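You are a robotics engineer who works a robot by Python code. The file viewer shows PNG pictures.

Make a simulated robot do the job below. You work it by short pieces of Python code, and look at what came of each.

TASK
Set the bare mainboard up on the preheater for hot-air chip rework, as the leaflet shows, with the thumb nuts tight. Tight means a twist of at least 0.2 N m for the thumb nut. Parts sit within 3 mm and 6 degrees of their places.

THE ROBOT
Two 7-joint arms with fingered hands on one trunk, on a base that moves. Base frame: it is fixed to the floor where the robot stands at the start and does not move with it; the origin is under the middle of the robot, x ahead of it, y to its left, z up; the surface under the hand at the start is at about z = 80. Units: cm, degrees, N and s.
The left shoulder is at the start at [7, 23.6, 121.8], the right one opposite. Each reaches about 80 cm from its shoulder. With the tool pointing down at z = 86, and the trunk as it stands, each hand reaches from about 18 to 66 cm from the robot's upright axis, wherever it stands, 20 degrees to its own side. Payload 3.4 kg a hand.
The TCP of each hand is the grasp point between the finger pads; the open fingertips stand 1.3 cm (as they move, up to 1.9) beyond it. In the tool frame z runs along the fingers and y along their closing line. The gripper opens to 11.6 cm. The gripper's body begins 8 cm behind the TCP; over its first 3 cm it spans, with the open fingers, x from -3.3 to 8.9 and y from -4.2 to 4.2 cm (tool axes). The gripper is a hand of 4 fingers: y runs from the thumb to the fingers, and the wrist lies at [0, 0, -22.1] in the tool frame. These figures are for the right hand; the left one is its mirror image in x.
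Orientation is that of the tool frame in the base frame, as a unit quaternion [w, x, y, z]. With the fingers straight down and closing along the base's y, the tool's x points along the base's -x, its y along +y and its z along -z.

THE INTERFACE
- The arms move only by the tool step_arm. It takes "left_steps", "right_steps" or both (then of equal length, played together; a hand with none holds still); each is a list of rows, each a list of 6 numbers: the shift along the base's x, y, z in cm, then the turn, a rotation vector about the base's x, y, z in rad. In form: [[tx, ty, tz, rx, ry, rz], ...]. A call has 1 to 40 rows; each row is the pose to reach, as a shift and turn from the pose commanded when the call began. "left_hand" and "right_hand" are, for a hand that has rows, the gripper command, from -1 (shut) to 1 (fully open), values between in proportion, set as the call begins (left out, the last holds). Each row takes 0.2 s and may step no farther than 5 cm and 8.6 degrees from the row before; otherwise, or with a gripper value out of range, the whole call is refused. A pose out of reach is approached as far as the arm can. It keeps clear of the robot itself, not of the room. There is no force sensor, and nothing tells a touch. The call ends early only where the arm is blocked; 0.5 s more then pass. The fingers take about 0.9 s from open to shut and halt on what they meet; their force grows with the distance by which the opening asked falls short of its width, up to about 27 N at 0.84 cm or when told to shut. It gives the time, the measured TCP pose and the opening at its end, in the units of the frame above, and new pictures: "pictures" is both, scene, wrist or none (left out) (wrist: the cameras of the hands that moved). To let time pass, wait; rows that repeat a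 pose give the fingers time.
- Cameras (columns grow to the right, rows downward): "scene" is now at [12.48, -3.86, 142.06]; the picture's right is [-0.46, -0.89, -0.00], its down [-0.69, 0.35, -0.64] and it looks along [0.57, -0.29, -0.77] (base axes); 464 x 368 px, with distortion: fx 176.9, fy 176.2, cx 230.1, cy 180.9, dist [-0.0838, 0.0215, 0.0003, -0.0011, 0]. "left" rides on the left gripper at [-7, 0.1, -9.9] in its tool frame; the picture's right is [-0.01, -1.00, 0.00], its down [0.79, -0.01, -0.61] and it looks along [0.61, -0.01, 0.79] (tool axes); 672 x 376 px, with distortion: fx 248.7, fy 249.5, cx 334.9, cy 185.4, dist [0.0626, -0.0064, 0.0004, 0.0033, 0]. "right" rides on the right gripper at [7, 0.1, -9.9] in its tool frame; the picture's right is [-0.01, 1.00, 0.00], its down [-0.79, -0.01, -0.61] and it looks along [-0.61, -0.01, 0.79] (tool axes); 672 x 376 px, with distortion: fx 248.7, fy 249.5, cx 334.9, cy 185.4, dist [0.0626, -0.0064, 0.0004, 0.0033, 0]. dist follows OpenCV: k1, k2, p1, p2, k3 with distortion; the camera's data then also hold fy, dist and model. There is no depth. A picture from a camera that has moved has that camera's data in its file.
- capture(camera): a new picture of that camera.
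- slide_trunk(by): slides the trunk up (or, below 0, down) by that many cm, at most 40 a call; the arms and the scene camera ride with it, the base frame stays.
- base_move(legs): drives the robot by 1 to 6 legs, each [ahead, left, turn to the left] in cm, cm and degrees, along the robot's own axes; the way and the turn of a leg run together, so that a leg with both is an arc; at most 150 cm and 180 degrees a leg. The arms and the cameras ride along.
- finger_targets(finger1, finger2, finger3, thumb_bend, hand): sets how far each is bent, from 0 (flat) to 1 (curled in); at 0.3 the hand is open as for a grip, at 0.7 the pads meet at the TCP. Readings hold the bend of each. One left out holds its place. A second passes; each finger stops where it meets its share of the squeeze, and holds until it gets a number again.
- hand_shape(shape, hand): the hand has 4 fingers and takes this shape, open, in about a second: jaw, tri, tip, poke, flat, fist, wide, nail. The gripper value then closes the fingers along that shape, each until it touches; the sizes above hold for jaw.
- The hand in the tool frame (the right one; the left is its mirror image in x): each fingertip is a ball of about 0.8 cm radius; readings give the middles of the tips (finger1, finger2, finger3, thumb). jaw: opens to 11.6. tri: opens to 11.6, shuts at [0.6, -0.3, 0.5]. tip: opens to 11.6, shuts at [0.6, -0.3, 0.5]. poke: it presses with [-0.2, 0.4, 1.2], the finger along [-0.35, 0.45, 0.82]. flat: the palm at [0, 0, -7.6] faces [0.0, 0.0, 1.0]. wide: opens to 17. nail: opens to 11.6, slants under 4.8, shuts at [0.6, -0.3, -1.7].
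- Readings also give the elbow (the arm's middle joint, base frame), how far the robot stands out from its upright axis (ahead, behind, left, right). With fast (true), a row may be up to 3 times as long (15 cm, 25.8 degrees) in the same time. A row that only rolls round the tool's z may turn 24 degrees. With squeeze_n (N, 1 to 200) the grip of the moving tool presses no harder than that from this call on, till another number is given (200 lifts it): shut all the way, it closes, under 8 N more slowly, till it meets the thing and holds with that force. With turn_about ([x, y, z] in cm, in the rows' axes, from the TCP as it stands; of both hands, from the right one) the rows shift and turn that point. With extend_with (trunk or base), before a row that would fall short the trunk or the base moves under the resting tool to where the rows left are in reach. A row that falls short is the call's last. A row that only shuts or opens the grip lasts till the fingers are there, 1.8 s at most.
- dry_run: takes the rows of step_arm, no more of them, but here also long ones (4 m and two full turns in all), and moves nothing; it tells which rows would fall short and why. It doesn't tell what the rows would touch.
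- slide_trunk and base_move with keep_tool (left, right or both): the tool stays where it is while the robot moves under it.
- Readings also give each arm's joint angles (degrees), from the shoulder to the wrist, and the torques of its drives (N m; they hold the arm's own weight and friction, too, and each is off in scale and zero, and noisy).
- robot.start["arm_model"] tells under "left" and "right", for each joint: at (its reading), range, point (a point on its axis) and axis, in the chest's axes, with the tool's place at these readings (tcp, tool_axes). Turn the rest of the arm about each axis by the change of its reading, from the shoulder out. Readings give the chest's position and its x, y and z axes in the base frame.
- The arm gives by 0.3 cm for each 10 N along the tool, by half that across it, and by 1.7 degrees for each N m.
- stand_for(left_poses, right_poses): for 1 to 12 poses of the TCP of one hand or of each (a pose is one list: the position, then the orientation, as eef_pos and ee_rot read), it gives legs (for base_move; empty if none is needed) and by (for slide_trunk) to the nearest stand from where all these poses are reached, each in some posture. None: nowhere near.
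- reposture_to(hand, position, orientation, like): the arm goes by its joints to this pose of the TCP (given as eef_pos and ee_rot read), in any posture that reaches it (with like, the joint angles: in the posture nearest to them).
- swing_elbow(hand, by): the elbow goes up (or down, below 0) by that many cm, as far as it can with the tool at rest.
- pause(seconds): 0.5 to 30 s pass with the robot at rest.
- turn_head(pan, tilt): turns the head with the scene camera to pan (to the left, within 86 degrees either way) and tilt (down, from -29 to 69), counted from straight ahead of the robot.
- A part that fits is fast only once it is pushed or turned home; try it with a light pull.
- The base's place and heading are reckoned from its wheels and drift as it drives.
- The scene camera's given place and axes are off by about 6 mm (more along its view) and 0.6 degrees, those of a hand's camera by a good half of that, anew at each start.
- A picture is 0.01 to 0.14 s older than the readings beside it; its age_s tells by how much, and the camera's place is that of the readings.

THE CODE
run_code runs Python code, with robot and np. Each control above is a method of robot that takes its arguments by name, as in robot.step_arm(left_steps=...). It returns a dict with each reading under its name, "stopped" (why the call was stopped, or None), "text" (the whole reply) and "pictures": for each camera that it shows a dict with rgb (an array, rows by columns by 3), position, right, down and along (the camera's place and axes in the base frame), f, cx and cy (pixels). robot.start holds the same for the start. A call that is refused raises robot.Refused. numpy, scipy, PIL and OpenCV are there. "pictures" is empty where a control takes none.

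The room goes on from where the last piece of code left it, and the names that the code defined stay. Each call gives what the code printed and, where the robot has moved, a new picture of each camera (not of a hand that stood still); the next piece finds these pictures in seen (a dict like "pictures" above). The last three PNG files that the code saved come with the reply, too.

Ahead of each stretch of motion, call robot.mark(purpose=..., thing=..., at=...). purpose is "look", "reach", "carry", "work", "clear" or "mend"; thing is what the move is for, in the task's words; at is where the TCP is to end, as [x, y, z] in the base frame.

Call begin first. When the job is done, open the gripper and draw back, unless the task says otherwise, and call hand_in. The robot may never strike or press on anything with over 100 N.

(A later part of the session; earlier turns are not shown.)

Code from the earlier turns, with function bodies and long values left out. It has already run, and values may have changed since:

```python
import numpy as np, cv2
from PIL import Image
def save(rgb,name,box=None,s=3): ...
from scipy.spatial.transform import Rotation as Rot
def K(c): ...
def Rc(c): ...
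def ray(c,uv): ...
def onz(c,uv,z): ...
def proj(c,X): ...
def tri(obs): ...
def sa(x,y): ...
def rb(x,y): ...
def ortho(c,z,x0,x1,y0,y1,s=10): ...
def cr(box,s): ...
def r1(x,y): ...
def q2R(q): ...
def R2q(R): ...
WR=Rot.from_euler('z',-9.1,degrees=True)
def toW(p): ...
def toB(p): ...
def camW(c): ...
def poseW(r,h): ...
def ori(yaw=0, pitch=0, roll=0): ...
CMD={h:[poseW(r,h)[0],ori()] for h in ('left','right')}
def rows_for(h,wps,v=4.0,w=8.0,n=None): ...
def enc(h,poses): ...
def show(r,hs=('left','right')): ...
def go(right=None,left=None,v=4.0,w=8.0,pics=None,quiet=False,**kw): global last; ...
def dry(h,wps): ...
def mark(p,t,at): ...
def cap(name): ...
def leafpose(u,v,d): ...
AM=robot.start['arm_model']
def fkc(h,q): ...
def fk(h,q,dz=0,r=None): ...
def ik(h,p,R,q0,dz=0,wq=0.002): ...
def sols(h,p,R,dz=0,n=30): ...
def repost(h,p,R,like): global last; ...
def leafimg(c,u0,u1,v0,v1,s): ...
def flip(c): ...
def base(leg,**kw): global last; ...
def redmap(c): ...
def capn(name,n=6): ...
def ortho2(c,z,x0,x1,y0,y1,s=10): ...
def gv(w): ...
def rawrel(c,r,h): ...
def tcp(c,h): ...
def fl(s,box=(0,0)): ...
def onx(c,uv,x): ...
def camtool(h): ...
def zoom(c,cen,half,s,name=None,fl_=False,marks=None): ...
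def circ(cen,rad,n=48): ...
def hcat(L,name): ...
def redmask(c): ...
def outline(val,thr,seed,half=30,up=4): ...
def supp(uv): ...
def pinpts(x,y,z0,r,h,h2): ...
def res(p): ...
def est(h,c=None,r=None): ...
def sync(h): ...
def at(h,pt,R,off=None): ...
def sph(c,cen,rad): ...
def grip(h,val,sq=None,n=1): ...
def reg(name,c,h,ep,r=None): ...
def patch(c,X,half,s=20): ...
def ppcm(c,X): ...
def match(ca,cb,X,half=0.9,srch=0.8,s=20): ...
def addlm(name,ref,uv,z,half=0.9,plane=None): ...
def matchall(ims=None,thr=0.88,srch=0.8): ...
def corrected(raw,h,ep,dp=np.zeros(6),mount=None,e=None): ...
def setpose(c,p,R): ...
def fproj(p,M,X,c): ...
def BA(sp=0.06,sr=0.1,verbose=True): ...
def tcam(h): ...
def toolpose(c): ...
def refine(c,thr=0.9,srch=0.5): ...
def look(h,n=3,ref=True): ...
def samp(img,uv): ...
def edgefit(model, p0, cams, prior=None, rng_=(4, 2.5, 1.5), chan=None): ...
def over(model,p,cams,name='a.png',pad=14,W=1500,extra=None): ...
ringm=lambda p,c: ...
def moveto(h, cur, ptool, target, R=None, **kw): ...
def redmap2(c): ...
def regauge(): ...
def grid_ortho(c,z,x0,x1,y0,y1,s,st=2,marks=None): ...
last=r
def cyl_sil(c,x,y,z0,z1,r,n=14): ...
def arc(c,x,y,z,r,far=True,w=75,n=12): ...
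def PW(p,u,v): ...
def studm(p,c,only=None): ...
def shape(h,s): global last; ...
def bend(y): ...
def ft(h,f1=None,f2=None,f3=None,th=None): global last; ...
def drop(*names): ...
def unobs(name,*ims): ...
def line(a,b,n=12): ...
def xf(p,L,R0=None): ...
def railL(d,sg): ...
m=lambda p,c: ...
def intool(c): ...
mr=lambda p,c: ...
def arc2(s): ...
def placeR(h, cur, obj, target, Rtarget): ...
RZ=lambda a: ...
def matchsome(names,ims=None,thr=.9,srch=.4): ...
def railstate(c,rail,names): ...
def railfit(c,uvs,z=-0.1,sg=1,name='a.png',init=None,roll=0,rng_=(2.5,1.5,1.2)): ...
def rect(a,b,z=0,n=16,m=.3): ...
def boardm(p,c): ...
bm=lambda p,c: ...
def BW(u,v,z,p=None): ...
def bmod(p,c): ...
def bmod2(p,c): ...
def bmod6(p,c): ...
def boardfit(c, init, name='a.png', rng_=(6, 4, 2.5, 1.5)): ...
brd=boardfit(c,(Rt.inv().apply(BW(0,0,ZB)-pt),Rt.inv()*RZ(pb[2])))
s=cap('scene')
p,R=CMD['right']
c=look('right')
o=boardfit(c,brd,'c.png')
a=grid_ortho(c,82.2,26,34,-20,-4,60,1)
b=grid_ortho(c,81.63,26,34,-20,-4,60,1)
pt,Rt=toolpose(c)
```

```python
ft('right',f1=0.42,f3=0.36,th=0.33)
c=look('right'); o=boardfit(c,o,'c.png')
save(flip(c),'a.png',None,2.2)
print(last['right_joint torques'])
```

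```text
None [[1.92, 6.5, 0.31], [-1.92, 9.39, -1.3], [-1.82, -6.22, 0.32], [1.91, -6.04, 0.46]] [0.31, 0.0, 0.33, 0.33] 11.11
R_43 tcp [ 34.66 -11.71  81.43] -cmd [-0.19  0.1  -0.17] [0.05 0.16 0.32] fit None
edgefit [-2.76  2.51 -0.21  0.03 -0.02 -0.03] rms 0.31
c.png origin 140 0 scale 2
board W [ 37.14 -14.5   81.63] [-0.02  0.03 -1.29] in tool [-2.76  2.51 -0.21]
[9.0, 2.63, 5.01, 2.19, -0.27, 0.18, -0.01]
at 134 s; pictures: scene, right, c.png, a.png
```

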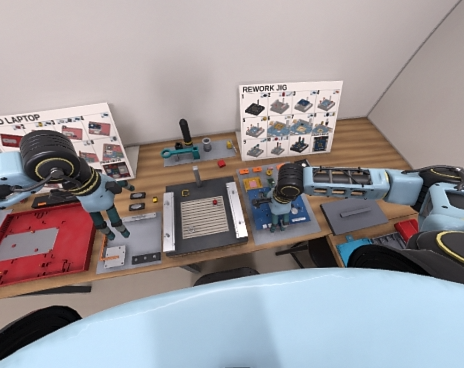

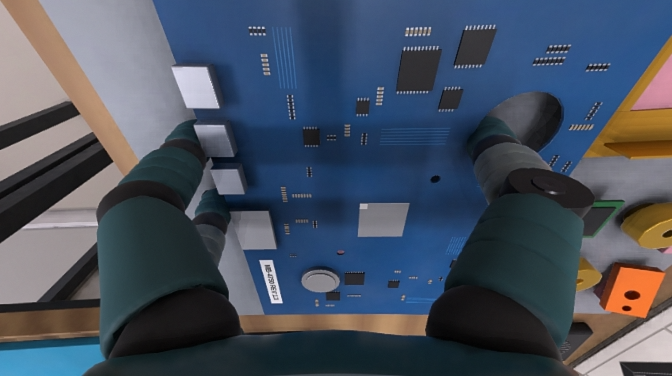

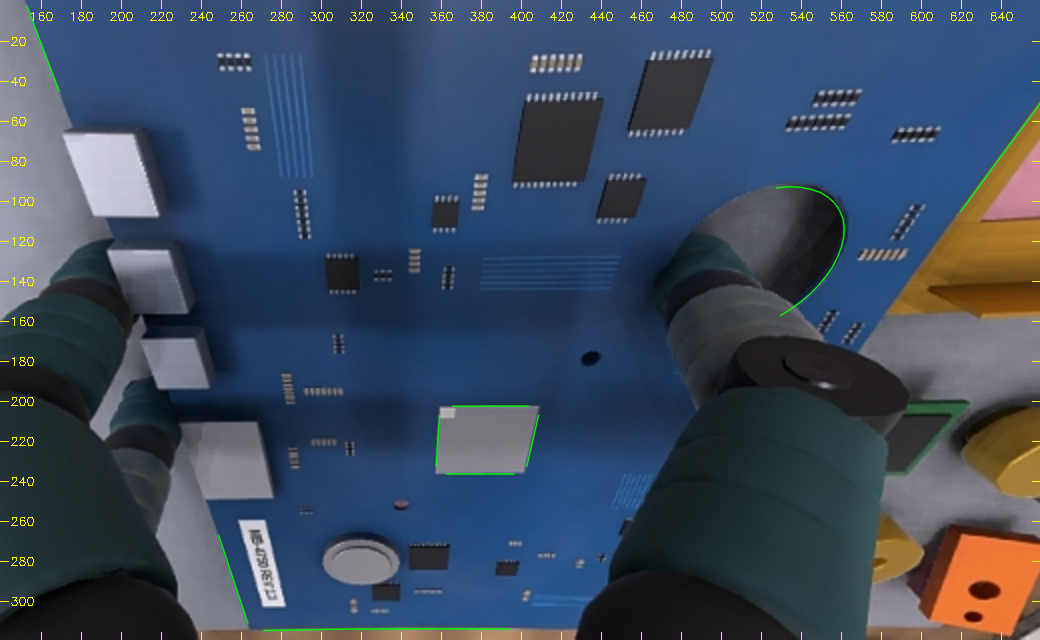

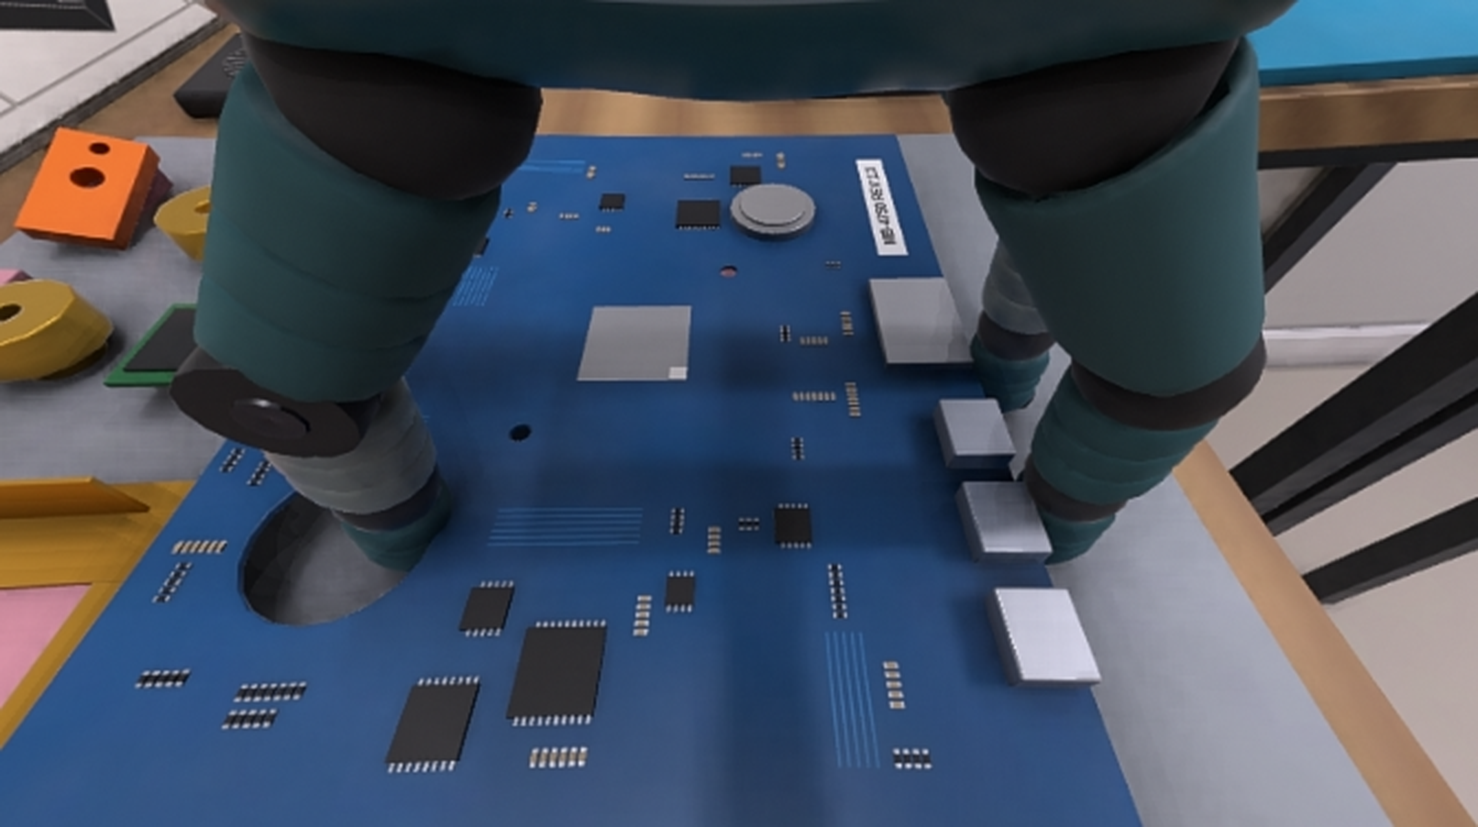

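```python
mark('carry','mainboard',[34.0,15.4,86.6])
p,R=CMD['right']
go(right=[(p+[0,0,0.9],R)],v=0.45)
c=look('right'); o=boardfit(c,o,'c.png',rng_=(10,6,4,2.5,1.5))
save(flip(c),'a.png',None,2.2)
print(last['right_joint torques'],last['right_fingertips'])
```

```text
right pos [ 34.75 -11.85  82.32] err [-0.1  -0.05 -0.19] rot err [ 0.08 -0.02  0.28] w 11.07 bend [0.32, 0.0, 0.33, 0.33] J [52.2, 62.1, -86.4, 125.8, 57.5, -76.3, 67.5]
R_44 tcp [ 34.82 -11.88  82.44] -cmd [-0.03 -0.08 -0.07] [ 0.04 -0.02  0.23] fit (1, 0.25, array([ 0.  , -0.04,  0.04, -0.04, -0.03, -0.03]))
edgefit [-2.12  2.43 -0.02 -0.28  4.13  1.03] rms 0.46
c.png origin 140 0 scale 2
board W [ 37.22 -14.04  82.46] [ 4.11 -0.33 -2.42] in tool [-2.12  2.43 -0.02]
[8.2, 3.01, 4.67, 2.75, 0.03, 0.07, 0.03] [[1.92, 6.32, 0.36], [-1.92, 9.39, -1.3], [-1.89, -6.24, 0.42], [1.9, -6.27, 0.39]]
at 135 s; pictures: scene, right, c.png, a.png
```

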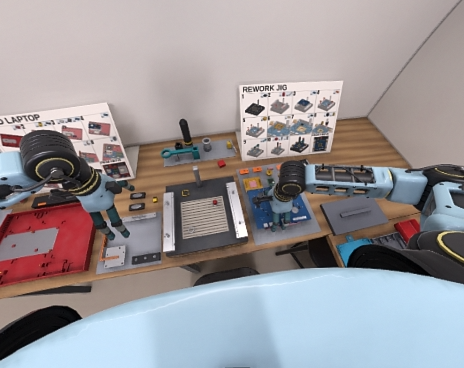

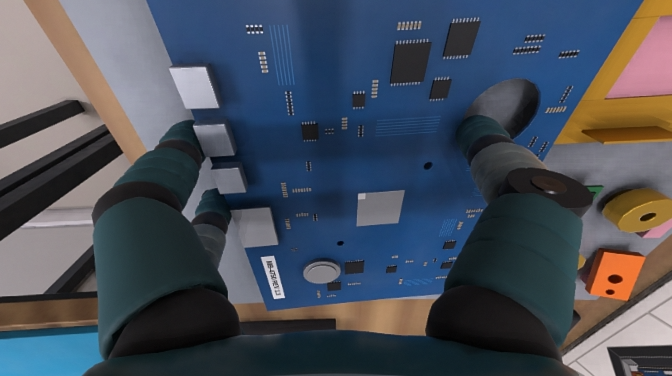

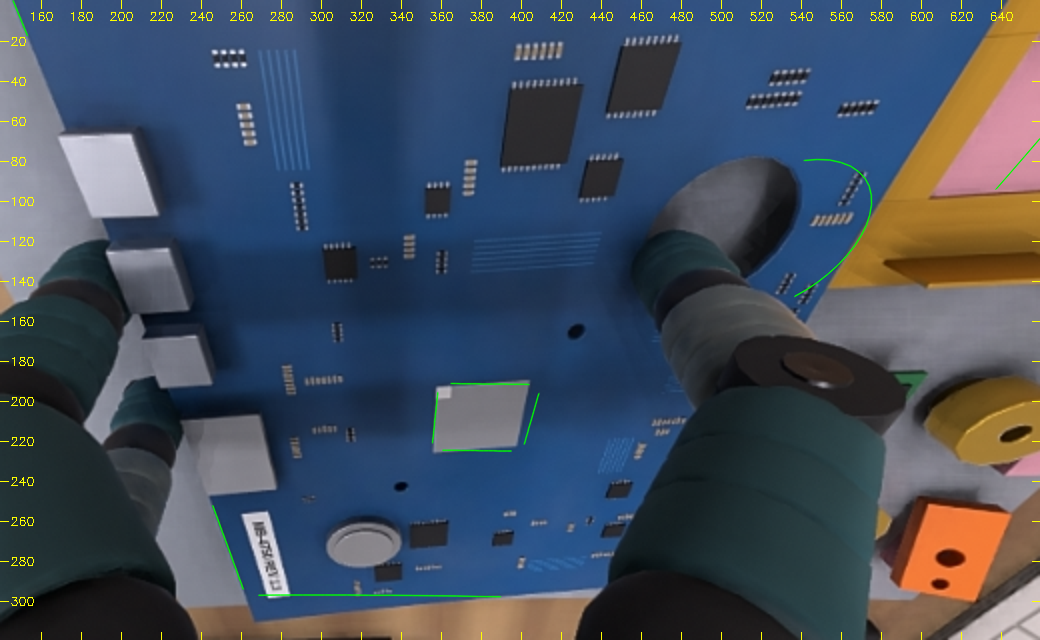

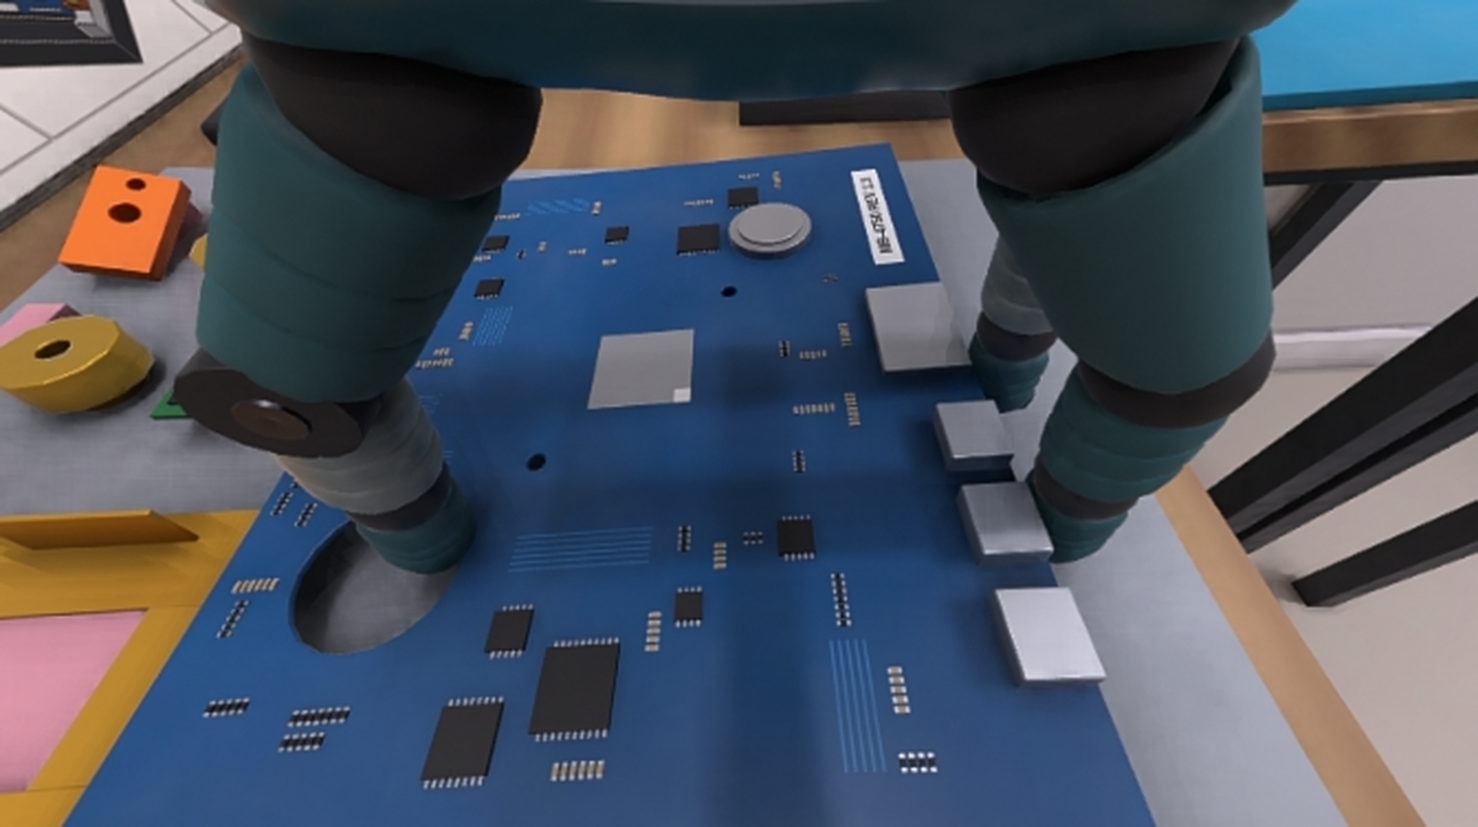

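```python
o0=(np.array([-2.7,2.4,0.6]),Rot.from_rotvec(np.radians([6,0,0]))*brd[1])
o=boardfit(c,o0,'c.png',rng_=(10,6,4,2.5,1.5))
print(o[1].as_euler('xyz',degrees=True))
```

```text
edgefit [-2.66  2.48  0.6  -0.68  1.19 -0.77] rms 0.28
c.png origin 140 0 scale 2
board W [ 37.27 -14.57  81.84] [ 1.08  5.02 -0.49] in tool [-2.66  2.48  0.6 ]
[-179.06   -5.17   89.73]
at 135 s; pictures: c.png
```

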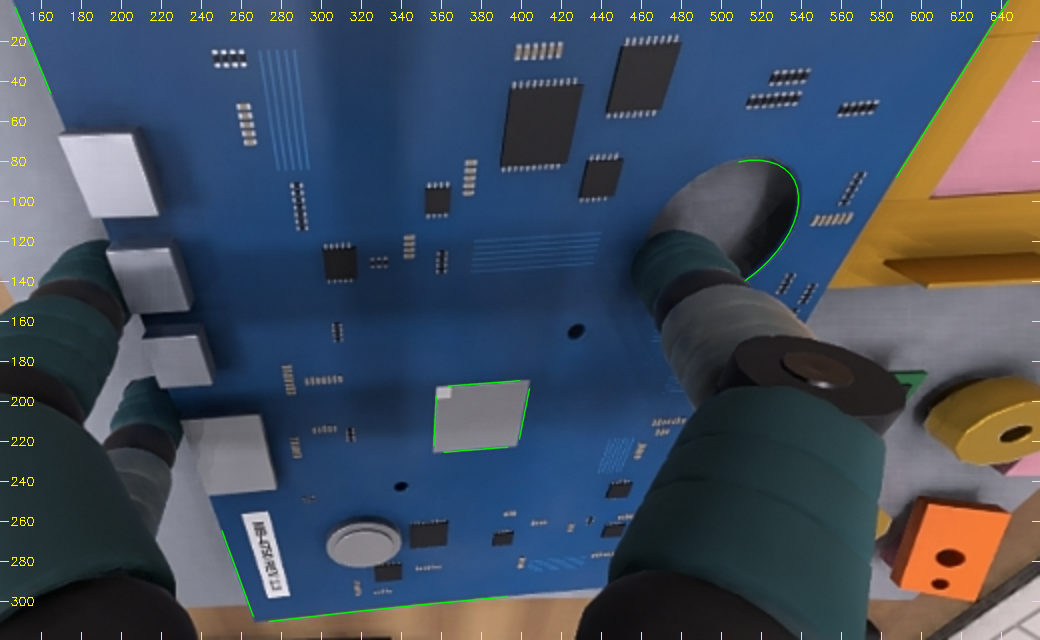

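```python
print(AM['left']['range']);print(AM['right']['range'])
xb,yb=33.1,-10.8
PL=np.array([xb+7.0,yb+3.06,81.6]); RL=ori(90,0,7)
PR=np.array([xb-6.6,yb-4,81.75]); RR=ori(-90,0,10)
ql=np.array(last['left_joint angles']); qr=np.array(last['right_joint angles'])
def marg(h,q):
    rg=np.array(AM[h]['range']); return np.min(np.minimum(q-rg[:,0],rg[:,1]-q))
for dx,dy,dz in [(0,0,0),(0,0,-8),(-4,-6,0),(-4,-8,0),(-6,-10,0),(-3,-10,0),(0,-8,0),(0,-12,0),(-3,-12,0)]:
    s=np.array([dx,dy,0.])
    out=[]
    for h,P,R,q0 in (('left',PL,RL,ql),('right',PR,RR,qr)):
        for up in (0,5):
            q,e=ik(h,P-s+[0,0,up],R,q0,dz); out.append((h[0],up,round(e,2),round(marg(h,q)),np.round(q).astype(int).tolist(),np.round(fk(h,q,dz)[2][3]+s).tolist()))
    print(dx,dy,dz); [print('   ',x) for x in out]
print(robot.stand_for(left_poses=[list(map(float,np.r_[toB(PL),R2q(WR*RL)]))],right_poses=[list(map(float,np.r_[toB(PR),R2q(WR*RR)]))])['text'])
```

```text
[[-66.0, 170.0], [-23.0, 147.0], [-147.0, 147.0], [2.0, 144.0], [-164.0, 164.0], [-115.0, 115.0], [-172.0, 172.0]]
[[-66.0, 170.0], [-23.0, 147.0], [-147.0, 147.0], [2.0, 144.0], [-164.0, 164.0], [-115.0, 115.0], [-172.0, 172.0]]
0 0 0
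    ('l', 0, np.float64(0.15), 0, [61, -23, -90, 43, -110, 81, 68], [30.0, 19.0, 111.0])
    ('l', 5, np.float64(0.0), 3, [68, -20, -90, 51, -104, 85, 72], [32.0, 20.0, 113.0])
    ('r', 0, np.float64(0.0), 0, [42, 79, -95, 144, 29, -67, 79], [14.0, -41.0, 116.0])
    ('r', 5, np.float64(2.99), 0, [68, 78, -109, 144, 49, -70, 74], [16.0, -41.0, 119.0])
0 0 -8
    ('l', 0, np.float64(0.0), 4, [72, -19, -89, 55, -102, 88, 74], [32.0, 21.0, 107.0])
    ('l', 5, np.float64(0.0), 5, [77, -18, -86, 59, -98, 92, 77], [33.0, 21.0, 109.0])
    ('r', 0, np.float64(4.32), 0, [80, 78, -112, 144, 61, -73, 70], [16.0, -41.0, 112.0])
    ('r', 5, np.float64(5.74), 0, [94, 78, -111, 144, 79, -80, 66], [17.0, -41.0, 114.0])
-4 -6 0
    ('l', 0, np.float64(0.0), 11, [65, -12, -91, 51, -106, 81, 64], [28.0, 18.0, 111.0])
    ('l', 5, np.float64(0.0), 14, [70, -9, -89, 59, -103, 86, 68], [30.0, 19.0, 113.0])
    ('r', 0, np.float64(0.0), 7, [45, 61, -91, 137, 35, -77, 82], [16.0, -43.0, 111.0])
    ('r', 5, np.float64(0.0), 0, [50, 64, -88, 144, 43, -83, 82], [16.0, -44.0, 113.0])
-4 -8 0
    ('l', 0, np.float64(0.0), 16, [65, -7, -91, 58, -106, 81, 66], [29.0, 18.0, 111.0])
    ('l', 5, np.float64(0.0), 19, [69, -4, -89, 65, -103, 86, 69], [30.0, 20.0, 113.0])
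    ('r', 0, np.float64(0.0), 9, [45, 57, -92, 135, 35, -80, 84], [17.0, -44.0, 110.0])
    ('r', 5, np.float64(0.0), 1, [51, 59, -88, 143, 42, -86, 85], [17.0, -45.0, 112.0])
-6 -10 0
    ('l', 0, np.float64(0.0), 18, [65, -5, -91, 56, -105, 81, 62], [27.0, 17.0, 111.0])
    ('l', 5, np.float64(0.0), 21, [70, -2, -89, 64, -102, 86, 66], [28.0, 19.0, 113.0])
    ('r', 0, np.float64(0.0), 13, [47, 51, -91, 131, 37, -82, 84], [17.0, -44.0, 109.0])
    ('r', 5, np.float64(0.0), 6, [53, 53, -87, 138, 45, -88, 85], [18.0, -45.0, 111.0])
-3 -10 0
    ('l', 0, np.float64(0.0), 22, [64, -1, -91, 66, -107, 82, 69], [30.0, 19.0, 110.0])
    ('l', 5, np.float64(0.0), 24, [69, 1, -89, 73, -104, 86, 72], [31.0, 20.0, 113.0])
    ('r', 0, np.float64(0.0), 9, [45, 52, -92, 135, 33, -83, 88], [19.0, -45.0, 109.0])
    ('r', 5, np.float64(0.0), 2, [50, 54, -89, 142, 41, -89, 89], [20.0, -45.0, 111.0])
0 -8 0
    ('l', 0, np.float64(0.0), 21, [63, -2, -92, 70, -109, 82, 74], [33.0, 20.0, 110.0])
    ('l', 5, np.float64(0.0), 22, [68, -1, -90, 76, -105, 87, 78], [34.0, 21.0, 112.0])
    ('r', 0, np.float64(0.0), 3, [42, 58, -95, 141, 28, -82, 89], [19.0, -45.0, 110.0])
    ('r', 5, np.float64(1.71), 0, [55, 56, -97, 144, 42, -88, 91], [23.0, -44.0, 112.0])
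0 -12 0
    ('l', 0, np.float64(0.0), 29, [63, 6, -92, 79, -109, 83, 75], [33.0, 21.0, 110.0])
    ('l', 5, np.float64(0.0), 28, [68, 8, -90, 85, -105, 87, 78], [34.0, 21.0, 112.0])
    ('r', 0, np.float64(0.0), 6, [42, 48, -95, 138, 28, -88, 93], [22.0, -45.0, 107.0])
    ('r', 5, np.float64(0.28), 0, [48, 48, -92, 144, 37, -95, 95], [24.0, -45.0, 109.0])
-3 -12 0
    ('l', 0, np.float64(0.0), 27, [64, 4, -91, 71, -107, 82, 69], [30.0, 19.0, 110.0])
    ('l', 5, np.float64(0.0), 28, [69, 6, -89, 77, -104, 87, 72], [31.0, 20.0, 112.0])
    ('r', 0, np.float64(0.0), 10, [45, 47, -93, 134, 33, -86, 89], [20.0, -45.0, 108.0])
    ('r', 5, np.float64(0.0), 3, [50, 48, -89, 141, 41, -92, 91], [21.0, -45.0, 109.0])
legs: [[0.0, -15.0, 0.0]]
by: 0.0
at 135 s; pictures: scene
```

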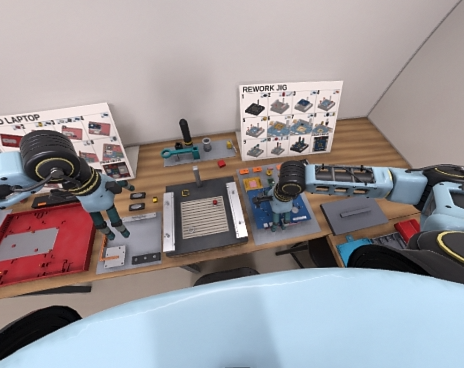

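```python
mark('mend','mainboard',[34.7,-11.75,81.45])
ft('right',f1=0.27)
p,R=CMD['right']
go(right=[(p+[0,0,-0.9],R)],v=0.5)
c=look('right'); o=boardfit(c,(np.array([-2.76,2.5,-0.2]),brd[1]),'c.png',rng_=(10,6,4,2.5,1.5))
print(last['right_fingertips'])
```

```text
None [[1.91, 6.87, 0.24], [-1.92, 9.39, -1.3], [-1.89, -6.24, 0.42], [1.96, -6.07, 0.52]] [0.27, 0.0, 0.33, 0.33] 11.52
right pos [ 34.64 -11.88  81.43] err [-0.21 -0.08 -0.18] rot err [0.07 0.14 0.45] w 11.64 bend [0.27, 0.0, 0.33, 0.32] J [51.4, 61.2, -86.9, 124.2, 56.8, -75.5, 67.2]
R_45 tcp [ 34.74 -11.68  81.55] -cmd [-0.11  0.12 -0.06] [0.09 0.3  0.3 ] fit None
edgefit [-2.72  2.59 -0.16  0.03  0.03 -0.45] rms 0.3
c.png origin 140 0 scale 2
board W [ 37.3  -14.44  81.69] [ 0.01  0.04 -0.87] in tool [-2.72  2.59 -0.16]
[[1.91, 6.87, 0.24], [-1.92, 9.39, -1.3], [-1.85, -6.26, 0.31], [1.91, -6.31, 0.48]]
at 137 s; pictures: scene, right, c.png
```

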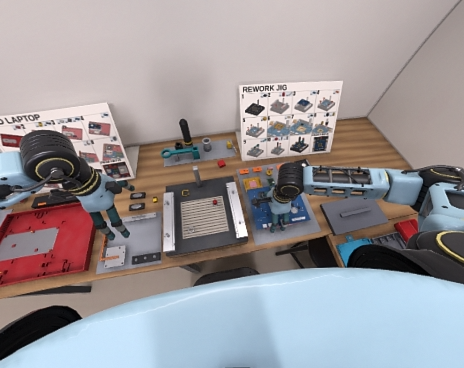

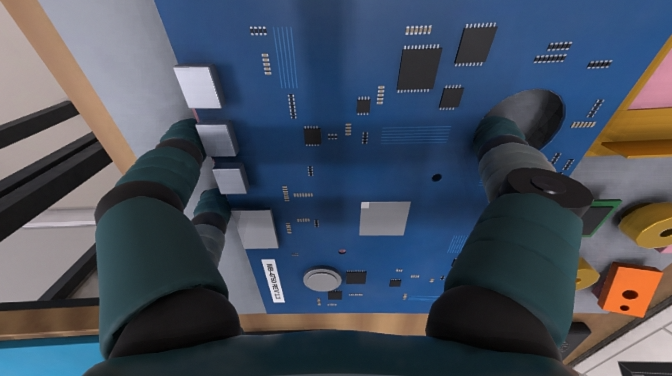

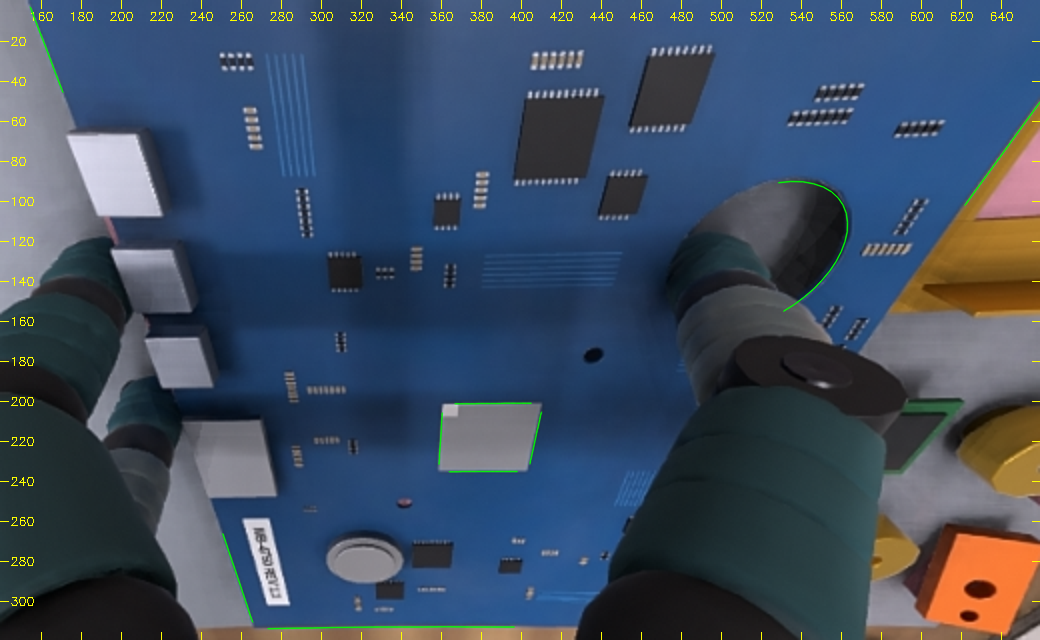

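```python
s=cap('scene')
print(s.keys())
a=grid_ortho(s,81.0,18,60,-50,2,16,2)
Image.fromarray(a).save('a.png')
```

```text
dict_keys(['position', 'right', 'down', 'along', 'f', 'cx', 'cy', 'fy', 'dist', 'model', 'age_s', 'rgb'])
at 137 s; pictures: a.png
```

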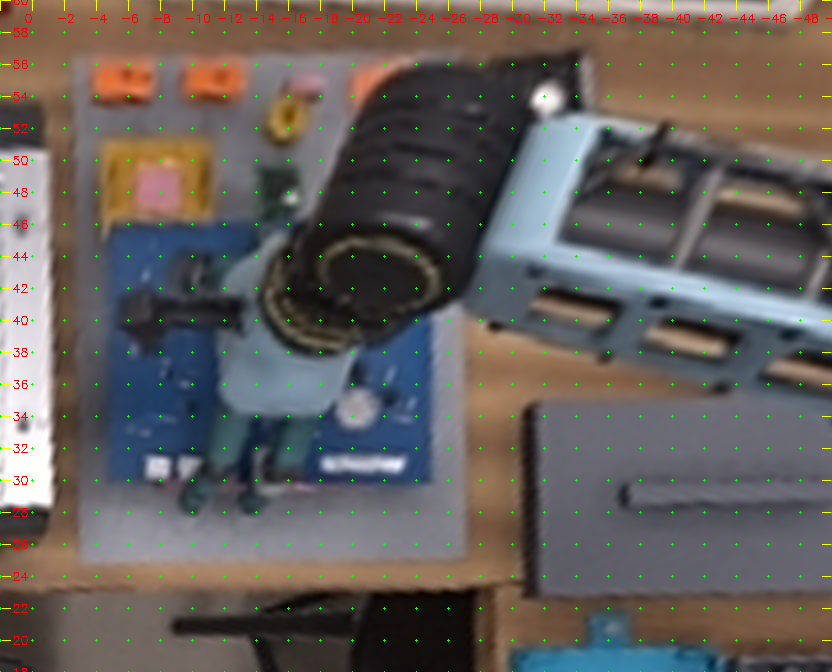

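```python
mark('work','mainboard',[28.8,-15.0,81.55])
ft('right',f1=0.42)
p,R=CMD['right']
go(right=[(p+[-2.5,0,0.1],R),(p+[-6.0,-3.3,0.1],R)],v=1.5)
c=look('right'); o=boardfit(c,o,'c.png',rng_=(10,6,4,2.5,1.5))
print(last['right_fingertips'])
save(flip(c),'a.png',None,2.2)
s=cap('scene'); Image.fromarray(grid_ortho(s,81.0,18,60,-36,4,18,2)).save('b.png')
```

```text
None [[1.94, 5.88, 0.47], [-1.92, 9.39, -1.3], [-1.88, -6.45, 0.31], [1.91, -6.67, 0.34]] [0.34, 0.0, 0.31, 0.32] 11.0
right pos [ 28.96 -14.83  82.31] err [0.11 0.28 0.6 ] rot err [ 0.53 -1.78  0.77] w 11.07 bend [0.31, 0.0, 0.34, 0.33] J [46.3, 75.4, -89.1, 137.2, 49.0, -70.0, 69.0]
R_46 tcp [ 28.99 -14.77  82.25] -cmd [0.14 0.34 0.54] [ 0.5  -1.77  0.61] fit (2, 0.18, array([-0.04, -0.03, -0.02,  0.01,  0.04, -0.07]))
edgefit [-3.06  2.96  0.36  1.51  1.65 -1.75] rms 0.36
c.png origin 140 0 scale 2
board W [ 31.93 -17.85  81.95] [ 2.06 -0.55  1.21] in tool [-3.06  2.96  0.36]
[[1.9, 6.38, 0.33], [-1.92, 9.38, -1.19], [-1.9, -6.06, 0.31], [1.82, -6.13, 0.52]]
at 140 s; pictures: scene, right, c.png, a.png, b.png
```

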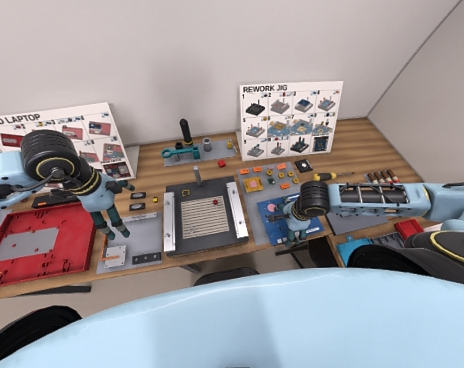

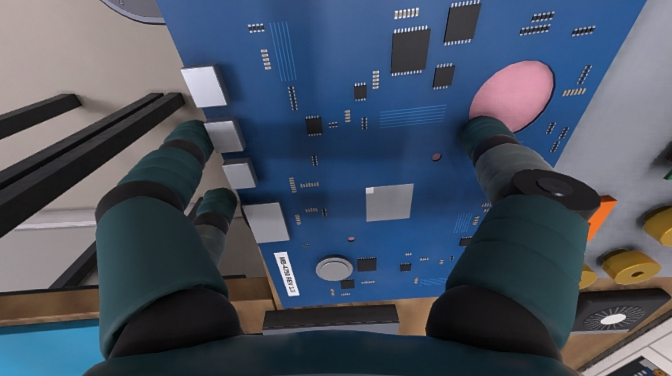

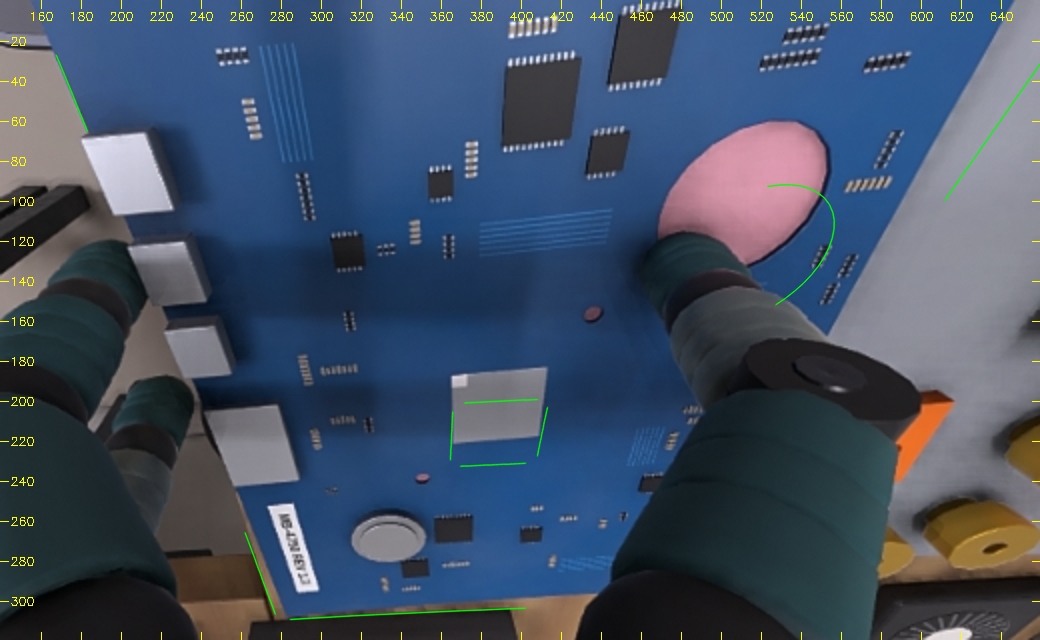

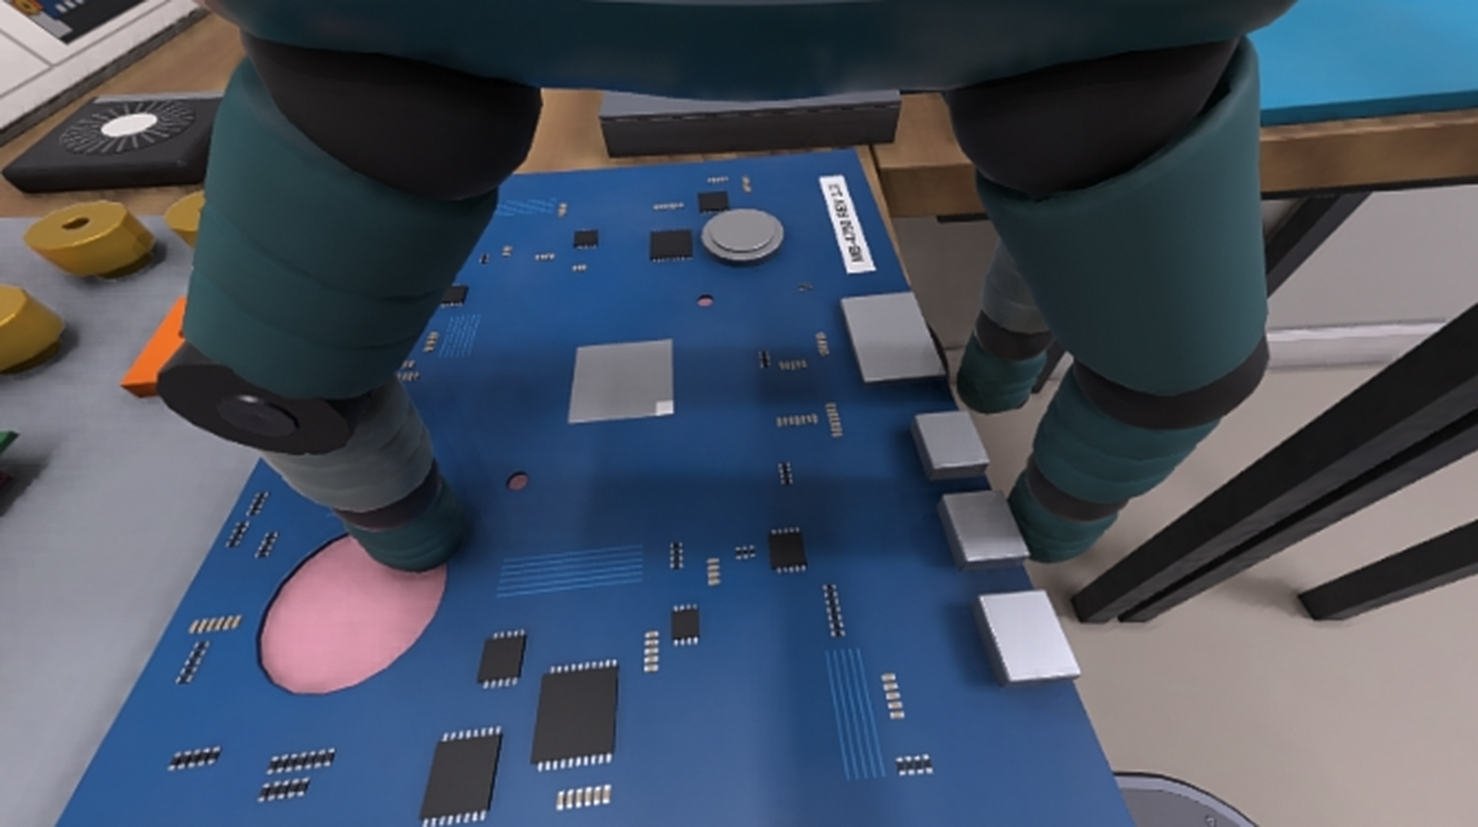

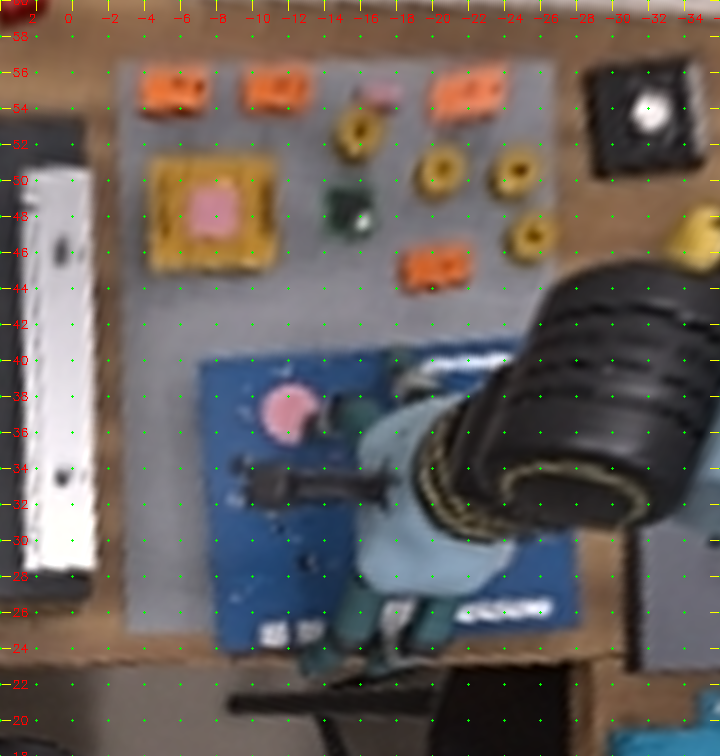

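```python
mark('mend','mainboard',[28.9,-15.1,82.9])
p,R=CMD['right']
go(right=[(p+[-0.3,0,1.2],R)],v=1.2)
ft('right',f1=0.0)
c=look('right')
pt,Rt=toolpose(c)
def binit(c,P,yaw):
    pt,Rt=toolpose(c); return (Rt.inv().apply(np.array(P)-pt),Rt.inv()*Rot.from_euler('z',yaw,degrees=True))
o=boardfit(c,binit(c,[31.9,-17.3,81.65],2.5),'c.png',rng_=(14,10,6,4,2.5,1.5))
print(last['right_fingertips'])
```

```text
right pos [ 28.37 -15.21  82.85] err [-0.18 -0.11 -0.06] rot err [ 0.19 -0.42  0.44] w 10.03 bend [0.39, 0.0, 0.33, 0.32] J [46.9, 76.1, -88.5, 138.4, 51.1, -71.7, 69.0]
None [[1.9, 8.82, -0.82], [-1.92, 9.38, -1.19], [-1.9, -6.06, 0.31], [1.84, -6.22, 0.45]] [0.06, 0.0, 0.33, 0.33] 13.48
R_47 tcp [ 28.43 -15.11  82.82] -cmd [-0.12 -0.01 -0.08] [0.05 0.14 0.2 ] fit (2, 0.13, array([-0.03, -0.03, -0.01, -0.01,  0.03, -0.06]))
edgefit [-2.44  3.88  1.38 -2.52 -2.07 -2.36] rms 0.49
c.png origin 140 0 scale 2
board W [ 32.28 -17.6   81.44] [-2.26 -2.35  4.9 ] in tool [-2.44  3.88  1.38]
[[1.9, 8.82, -0.82], [-1.92, 9.38, -1.19], [-1.9, -6.06, 0.31], [1.84, -6.22, 0.45]]
at 143 s; pictures: scene, right, c.png
```

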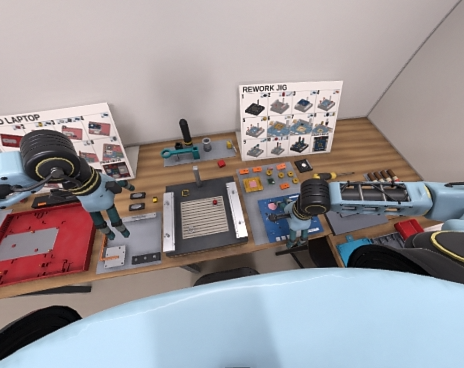

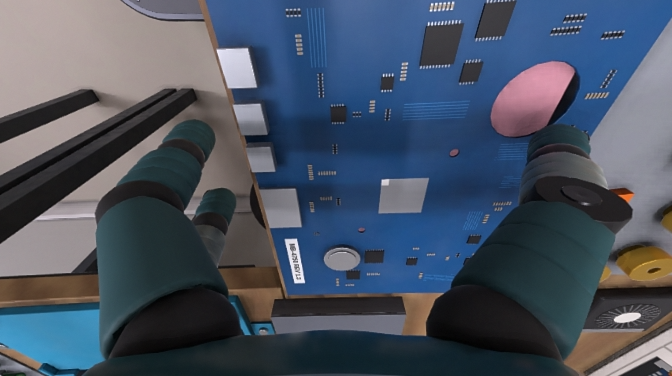

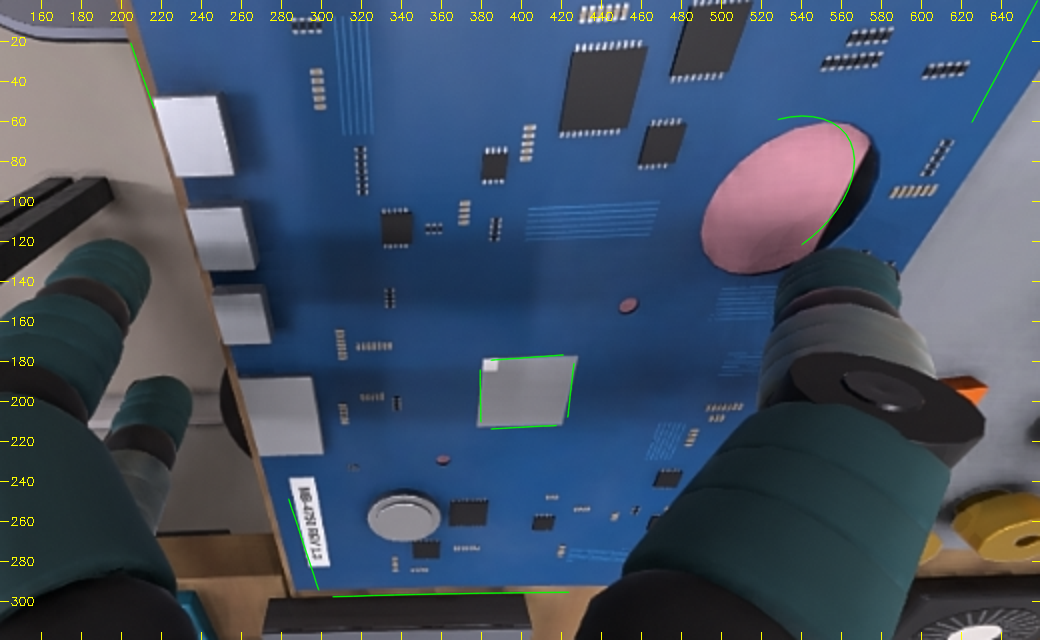

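```python
def bflat(c,P,yaw,z=81.65,name='c.png',rng_=(12,8,5,3,1.5)):
    mod=lambda p,c_: xf(np.r_[p[0],p[1],z,0,0,p[2]],bmod6(np.zeros(6),c_))
    p=edgefit(mod,[P[0],P[1],yaw],[c],rng_=rng_)
    zoom(c,(400,160),(260,160),2,name,marks=[(proj(c,L),(0,255,0),'l') for L in mod(p,c)]); return p
cor=onz(c,np.array([[379.5,178.5],[427.5,177],[424,211],[378,212.5]]),81.65); print(cor,cor.mean(0))
pbd=bflat(c,cor.mean(0),2.5)
```

```text
[[ 30.85 -16.14  81.65]
 [ 33.4  -16.12  81.65]
 [ 33.67 -18.6   81.65]
 [ 30.96 -18.65  81.65]] [ 32.22 -17.38  81.65]
edgefit [ 32.22 -17.41   0.18] rms 0.36
c.png origin 140 0 scale 2
at 143 s; pictures: c.png
```

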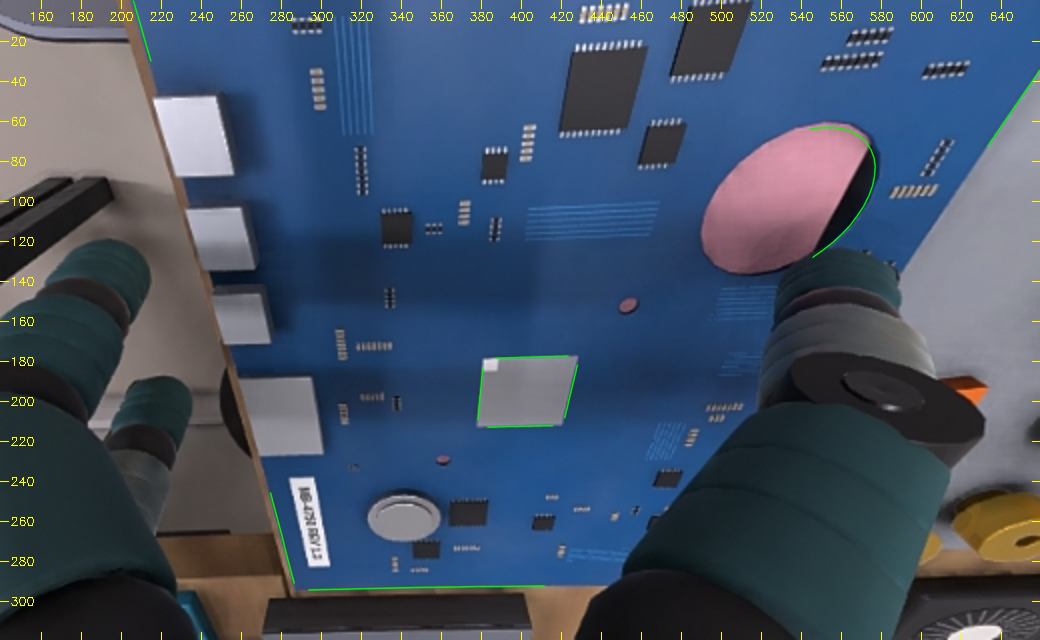

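```python
mark('mend','mainboard',[33.0,-14.6,81.9])
R=ori(-90.3)
go(right=[([29.2,-15.9,81.9],R,1.2),([33.35,-15.9,81.9],R,1.0),([33.1,-14.7,81.95],R,1.3)])
c=look('right')
cor=bflat(c,[35.95,-17.41],0.0)
print(last['right_fingertips'])
```

```text
right pos [ 32.9  -14.71  81.85] err [-0.2  -0.01 -0.1 ] rot err [ 0.09 -0.07  0.16] w 13.99 bend [0.0, 0.0, 0.33, 0.33] J [51.3, 69.0, -88.6, 128.5, 56.4, -72.3, 64.7]
R_48 tcp [ 32.83 -14.68  81.94] -cmd [-0.27  0.02 -0.01] [0.13 0.07 0.13] fit (3, 0.38, array([-0.01, -0.03, -0.01, -0.01,  0.  ,  0.  ]))
edgefit [ 35.58 -17.54  -3.43] rms 0.34
c.png origin 140 0 scale 2
[[1.87, 9.17, -1.1], [-1.92, 9.38, -1.19], [-1.9, -6.19, 0.34], [1.84, -6.22, 0.45]]
at 145 s; pictures: scene, right, c.png
```

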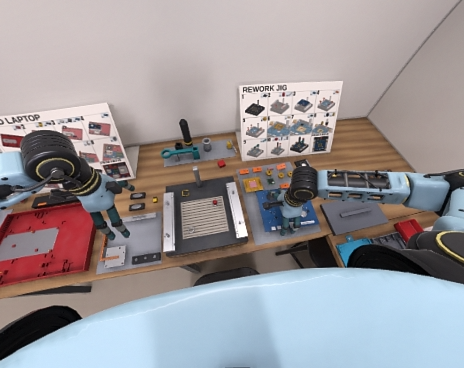

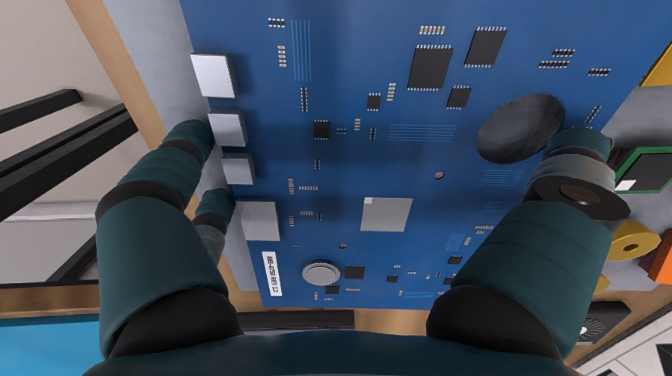

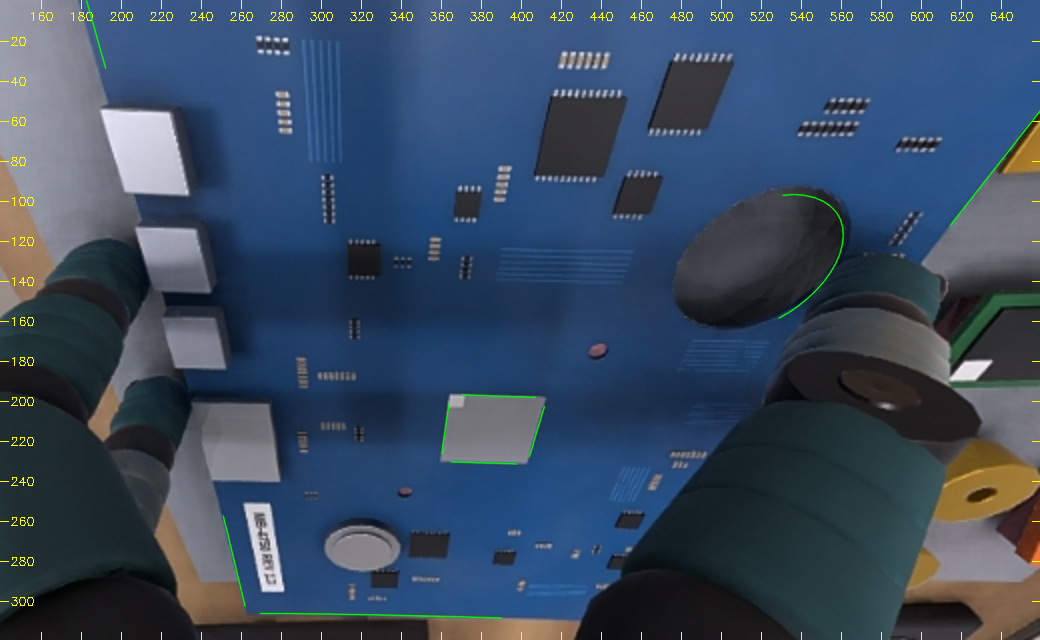

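```python
mark('reach','mainboard',[33.2,-14.58,81.5])
ft('right',f1=0.27)
go(right=[moveto('right',c,[0,0,0],[33.15,-14.58,81.55],ori(-93.4))])
ft('right',f1=0.45)
c=look('right'); o=boardfit(c,(np.array([-2.8,2.3,-0.15]),brd[1]),'c.png',rng_=(10,6,4,2.5,1.5))
save(flip(c),'a.png',None,2.2)
```

```text
None [[1.91, 7.04, 0.28], [-1.92, 9.38, -1.19], [-1.9, -6.19, 0.34], [1.84, -6.22, 0.45]] [0.25, 0.0, 0.33, 0.33] 11.76
right pos [ 33.14 -14.61  81.53] err [-0.28 -0.02 -0.03] rot err [0.38 0.15 0.29] w 11.48 bend [0.28, 0.0, 0.33, 0.33] J [50.9, 68.1, -88.2, 127.5, 56.5, -72.3, 67.5]
None [[1.93, 6.44, 0.38], [-1.92, 9.38, -1.19], [-1.9, -6.19, 0.34], [1.88, -6.22, 0.41]] [0.31, 0.0, 0.33, 0.33] 11.18
R_49 tcp [ 33.22 -14.5   81.59] -cmd [-0.2   0.1   0.02] [0.22 0.06 0.21] fit (4, 0.37, array([ 0.02, -0.09,  0.08, -0.04, -0.04, -0.04]))
edgefit [-2.71  2.5  -0.1  -0.06 -0.12 -0.66] rms 0.34
c.png origin 140 0 scale 2
board W [ 35.55 -17.35  81.68] [-0.23 -0.22 -3.27] in tool [-2.71  2.5  -0.1 ]
at 148 s; pictures: scene, right, c.png, a.png
```

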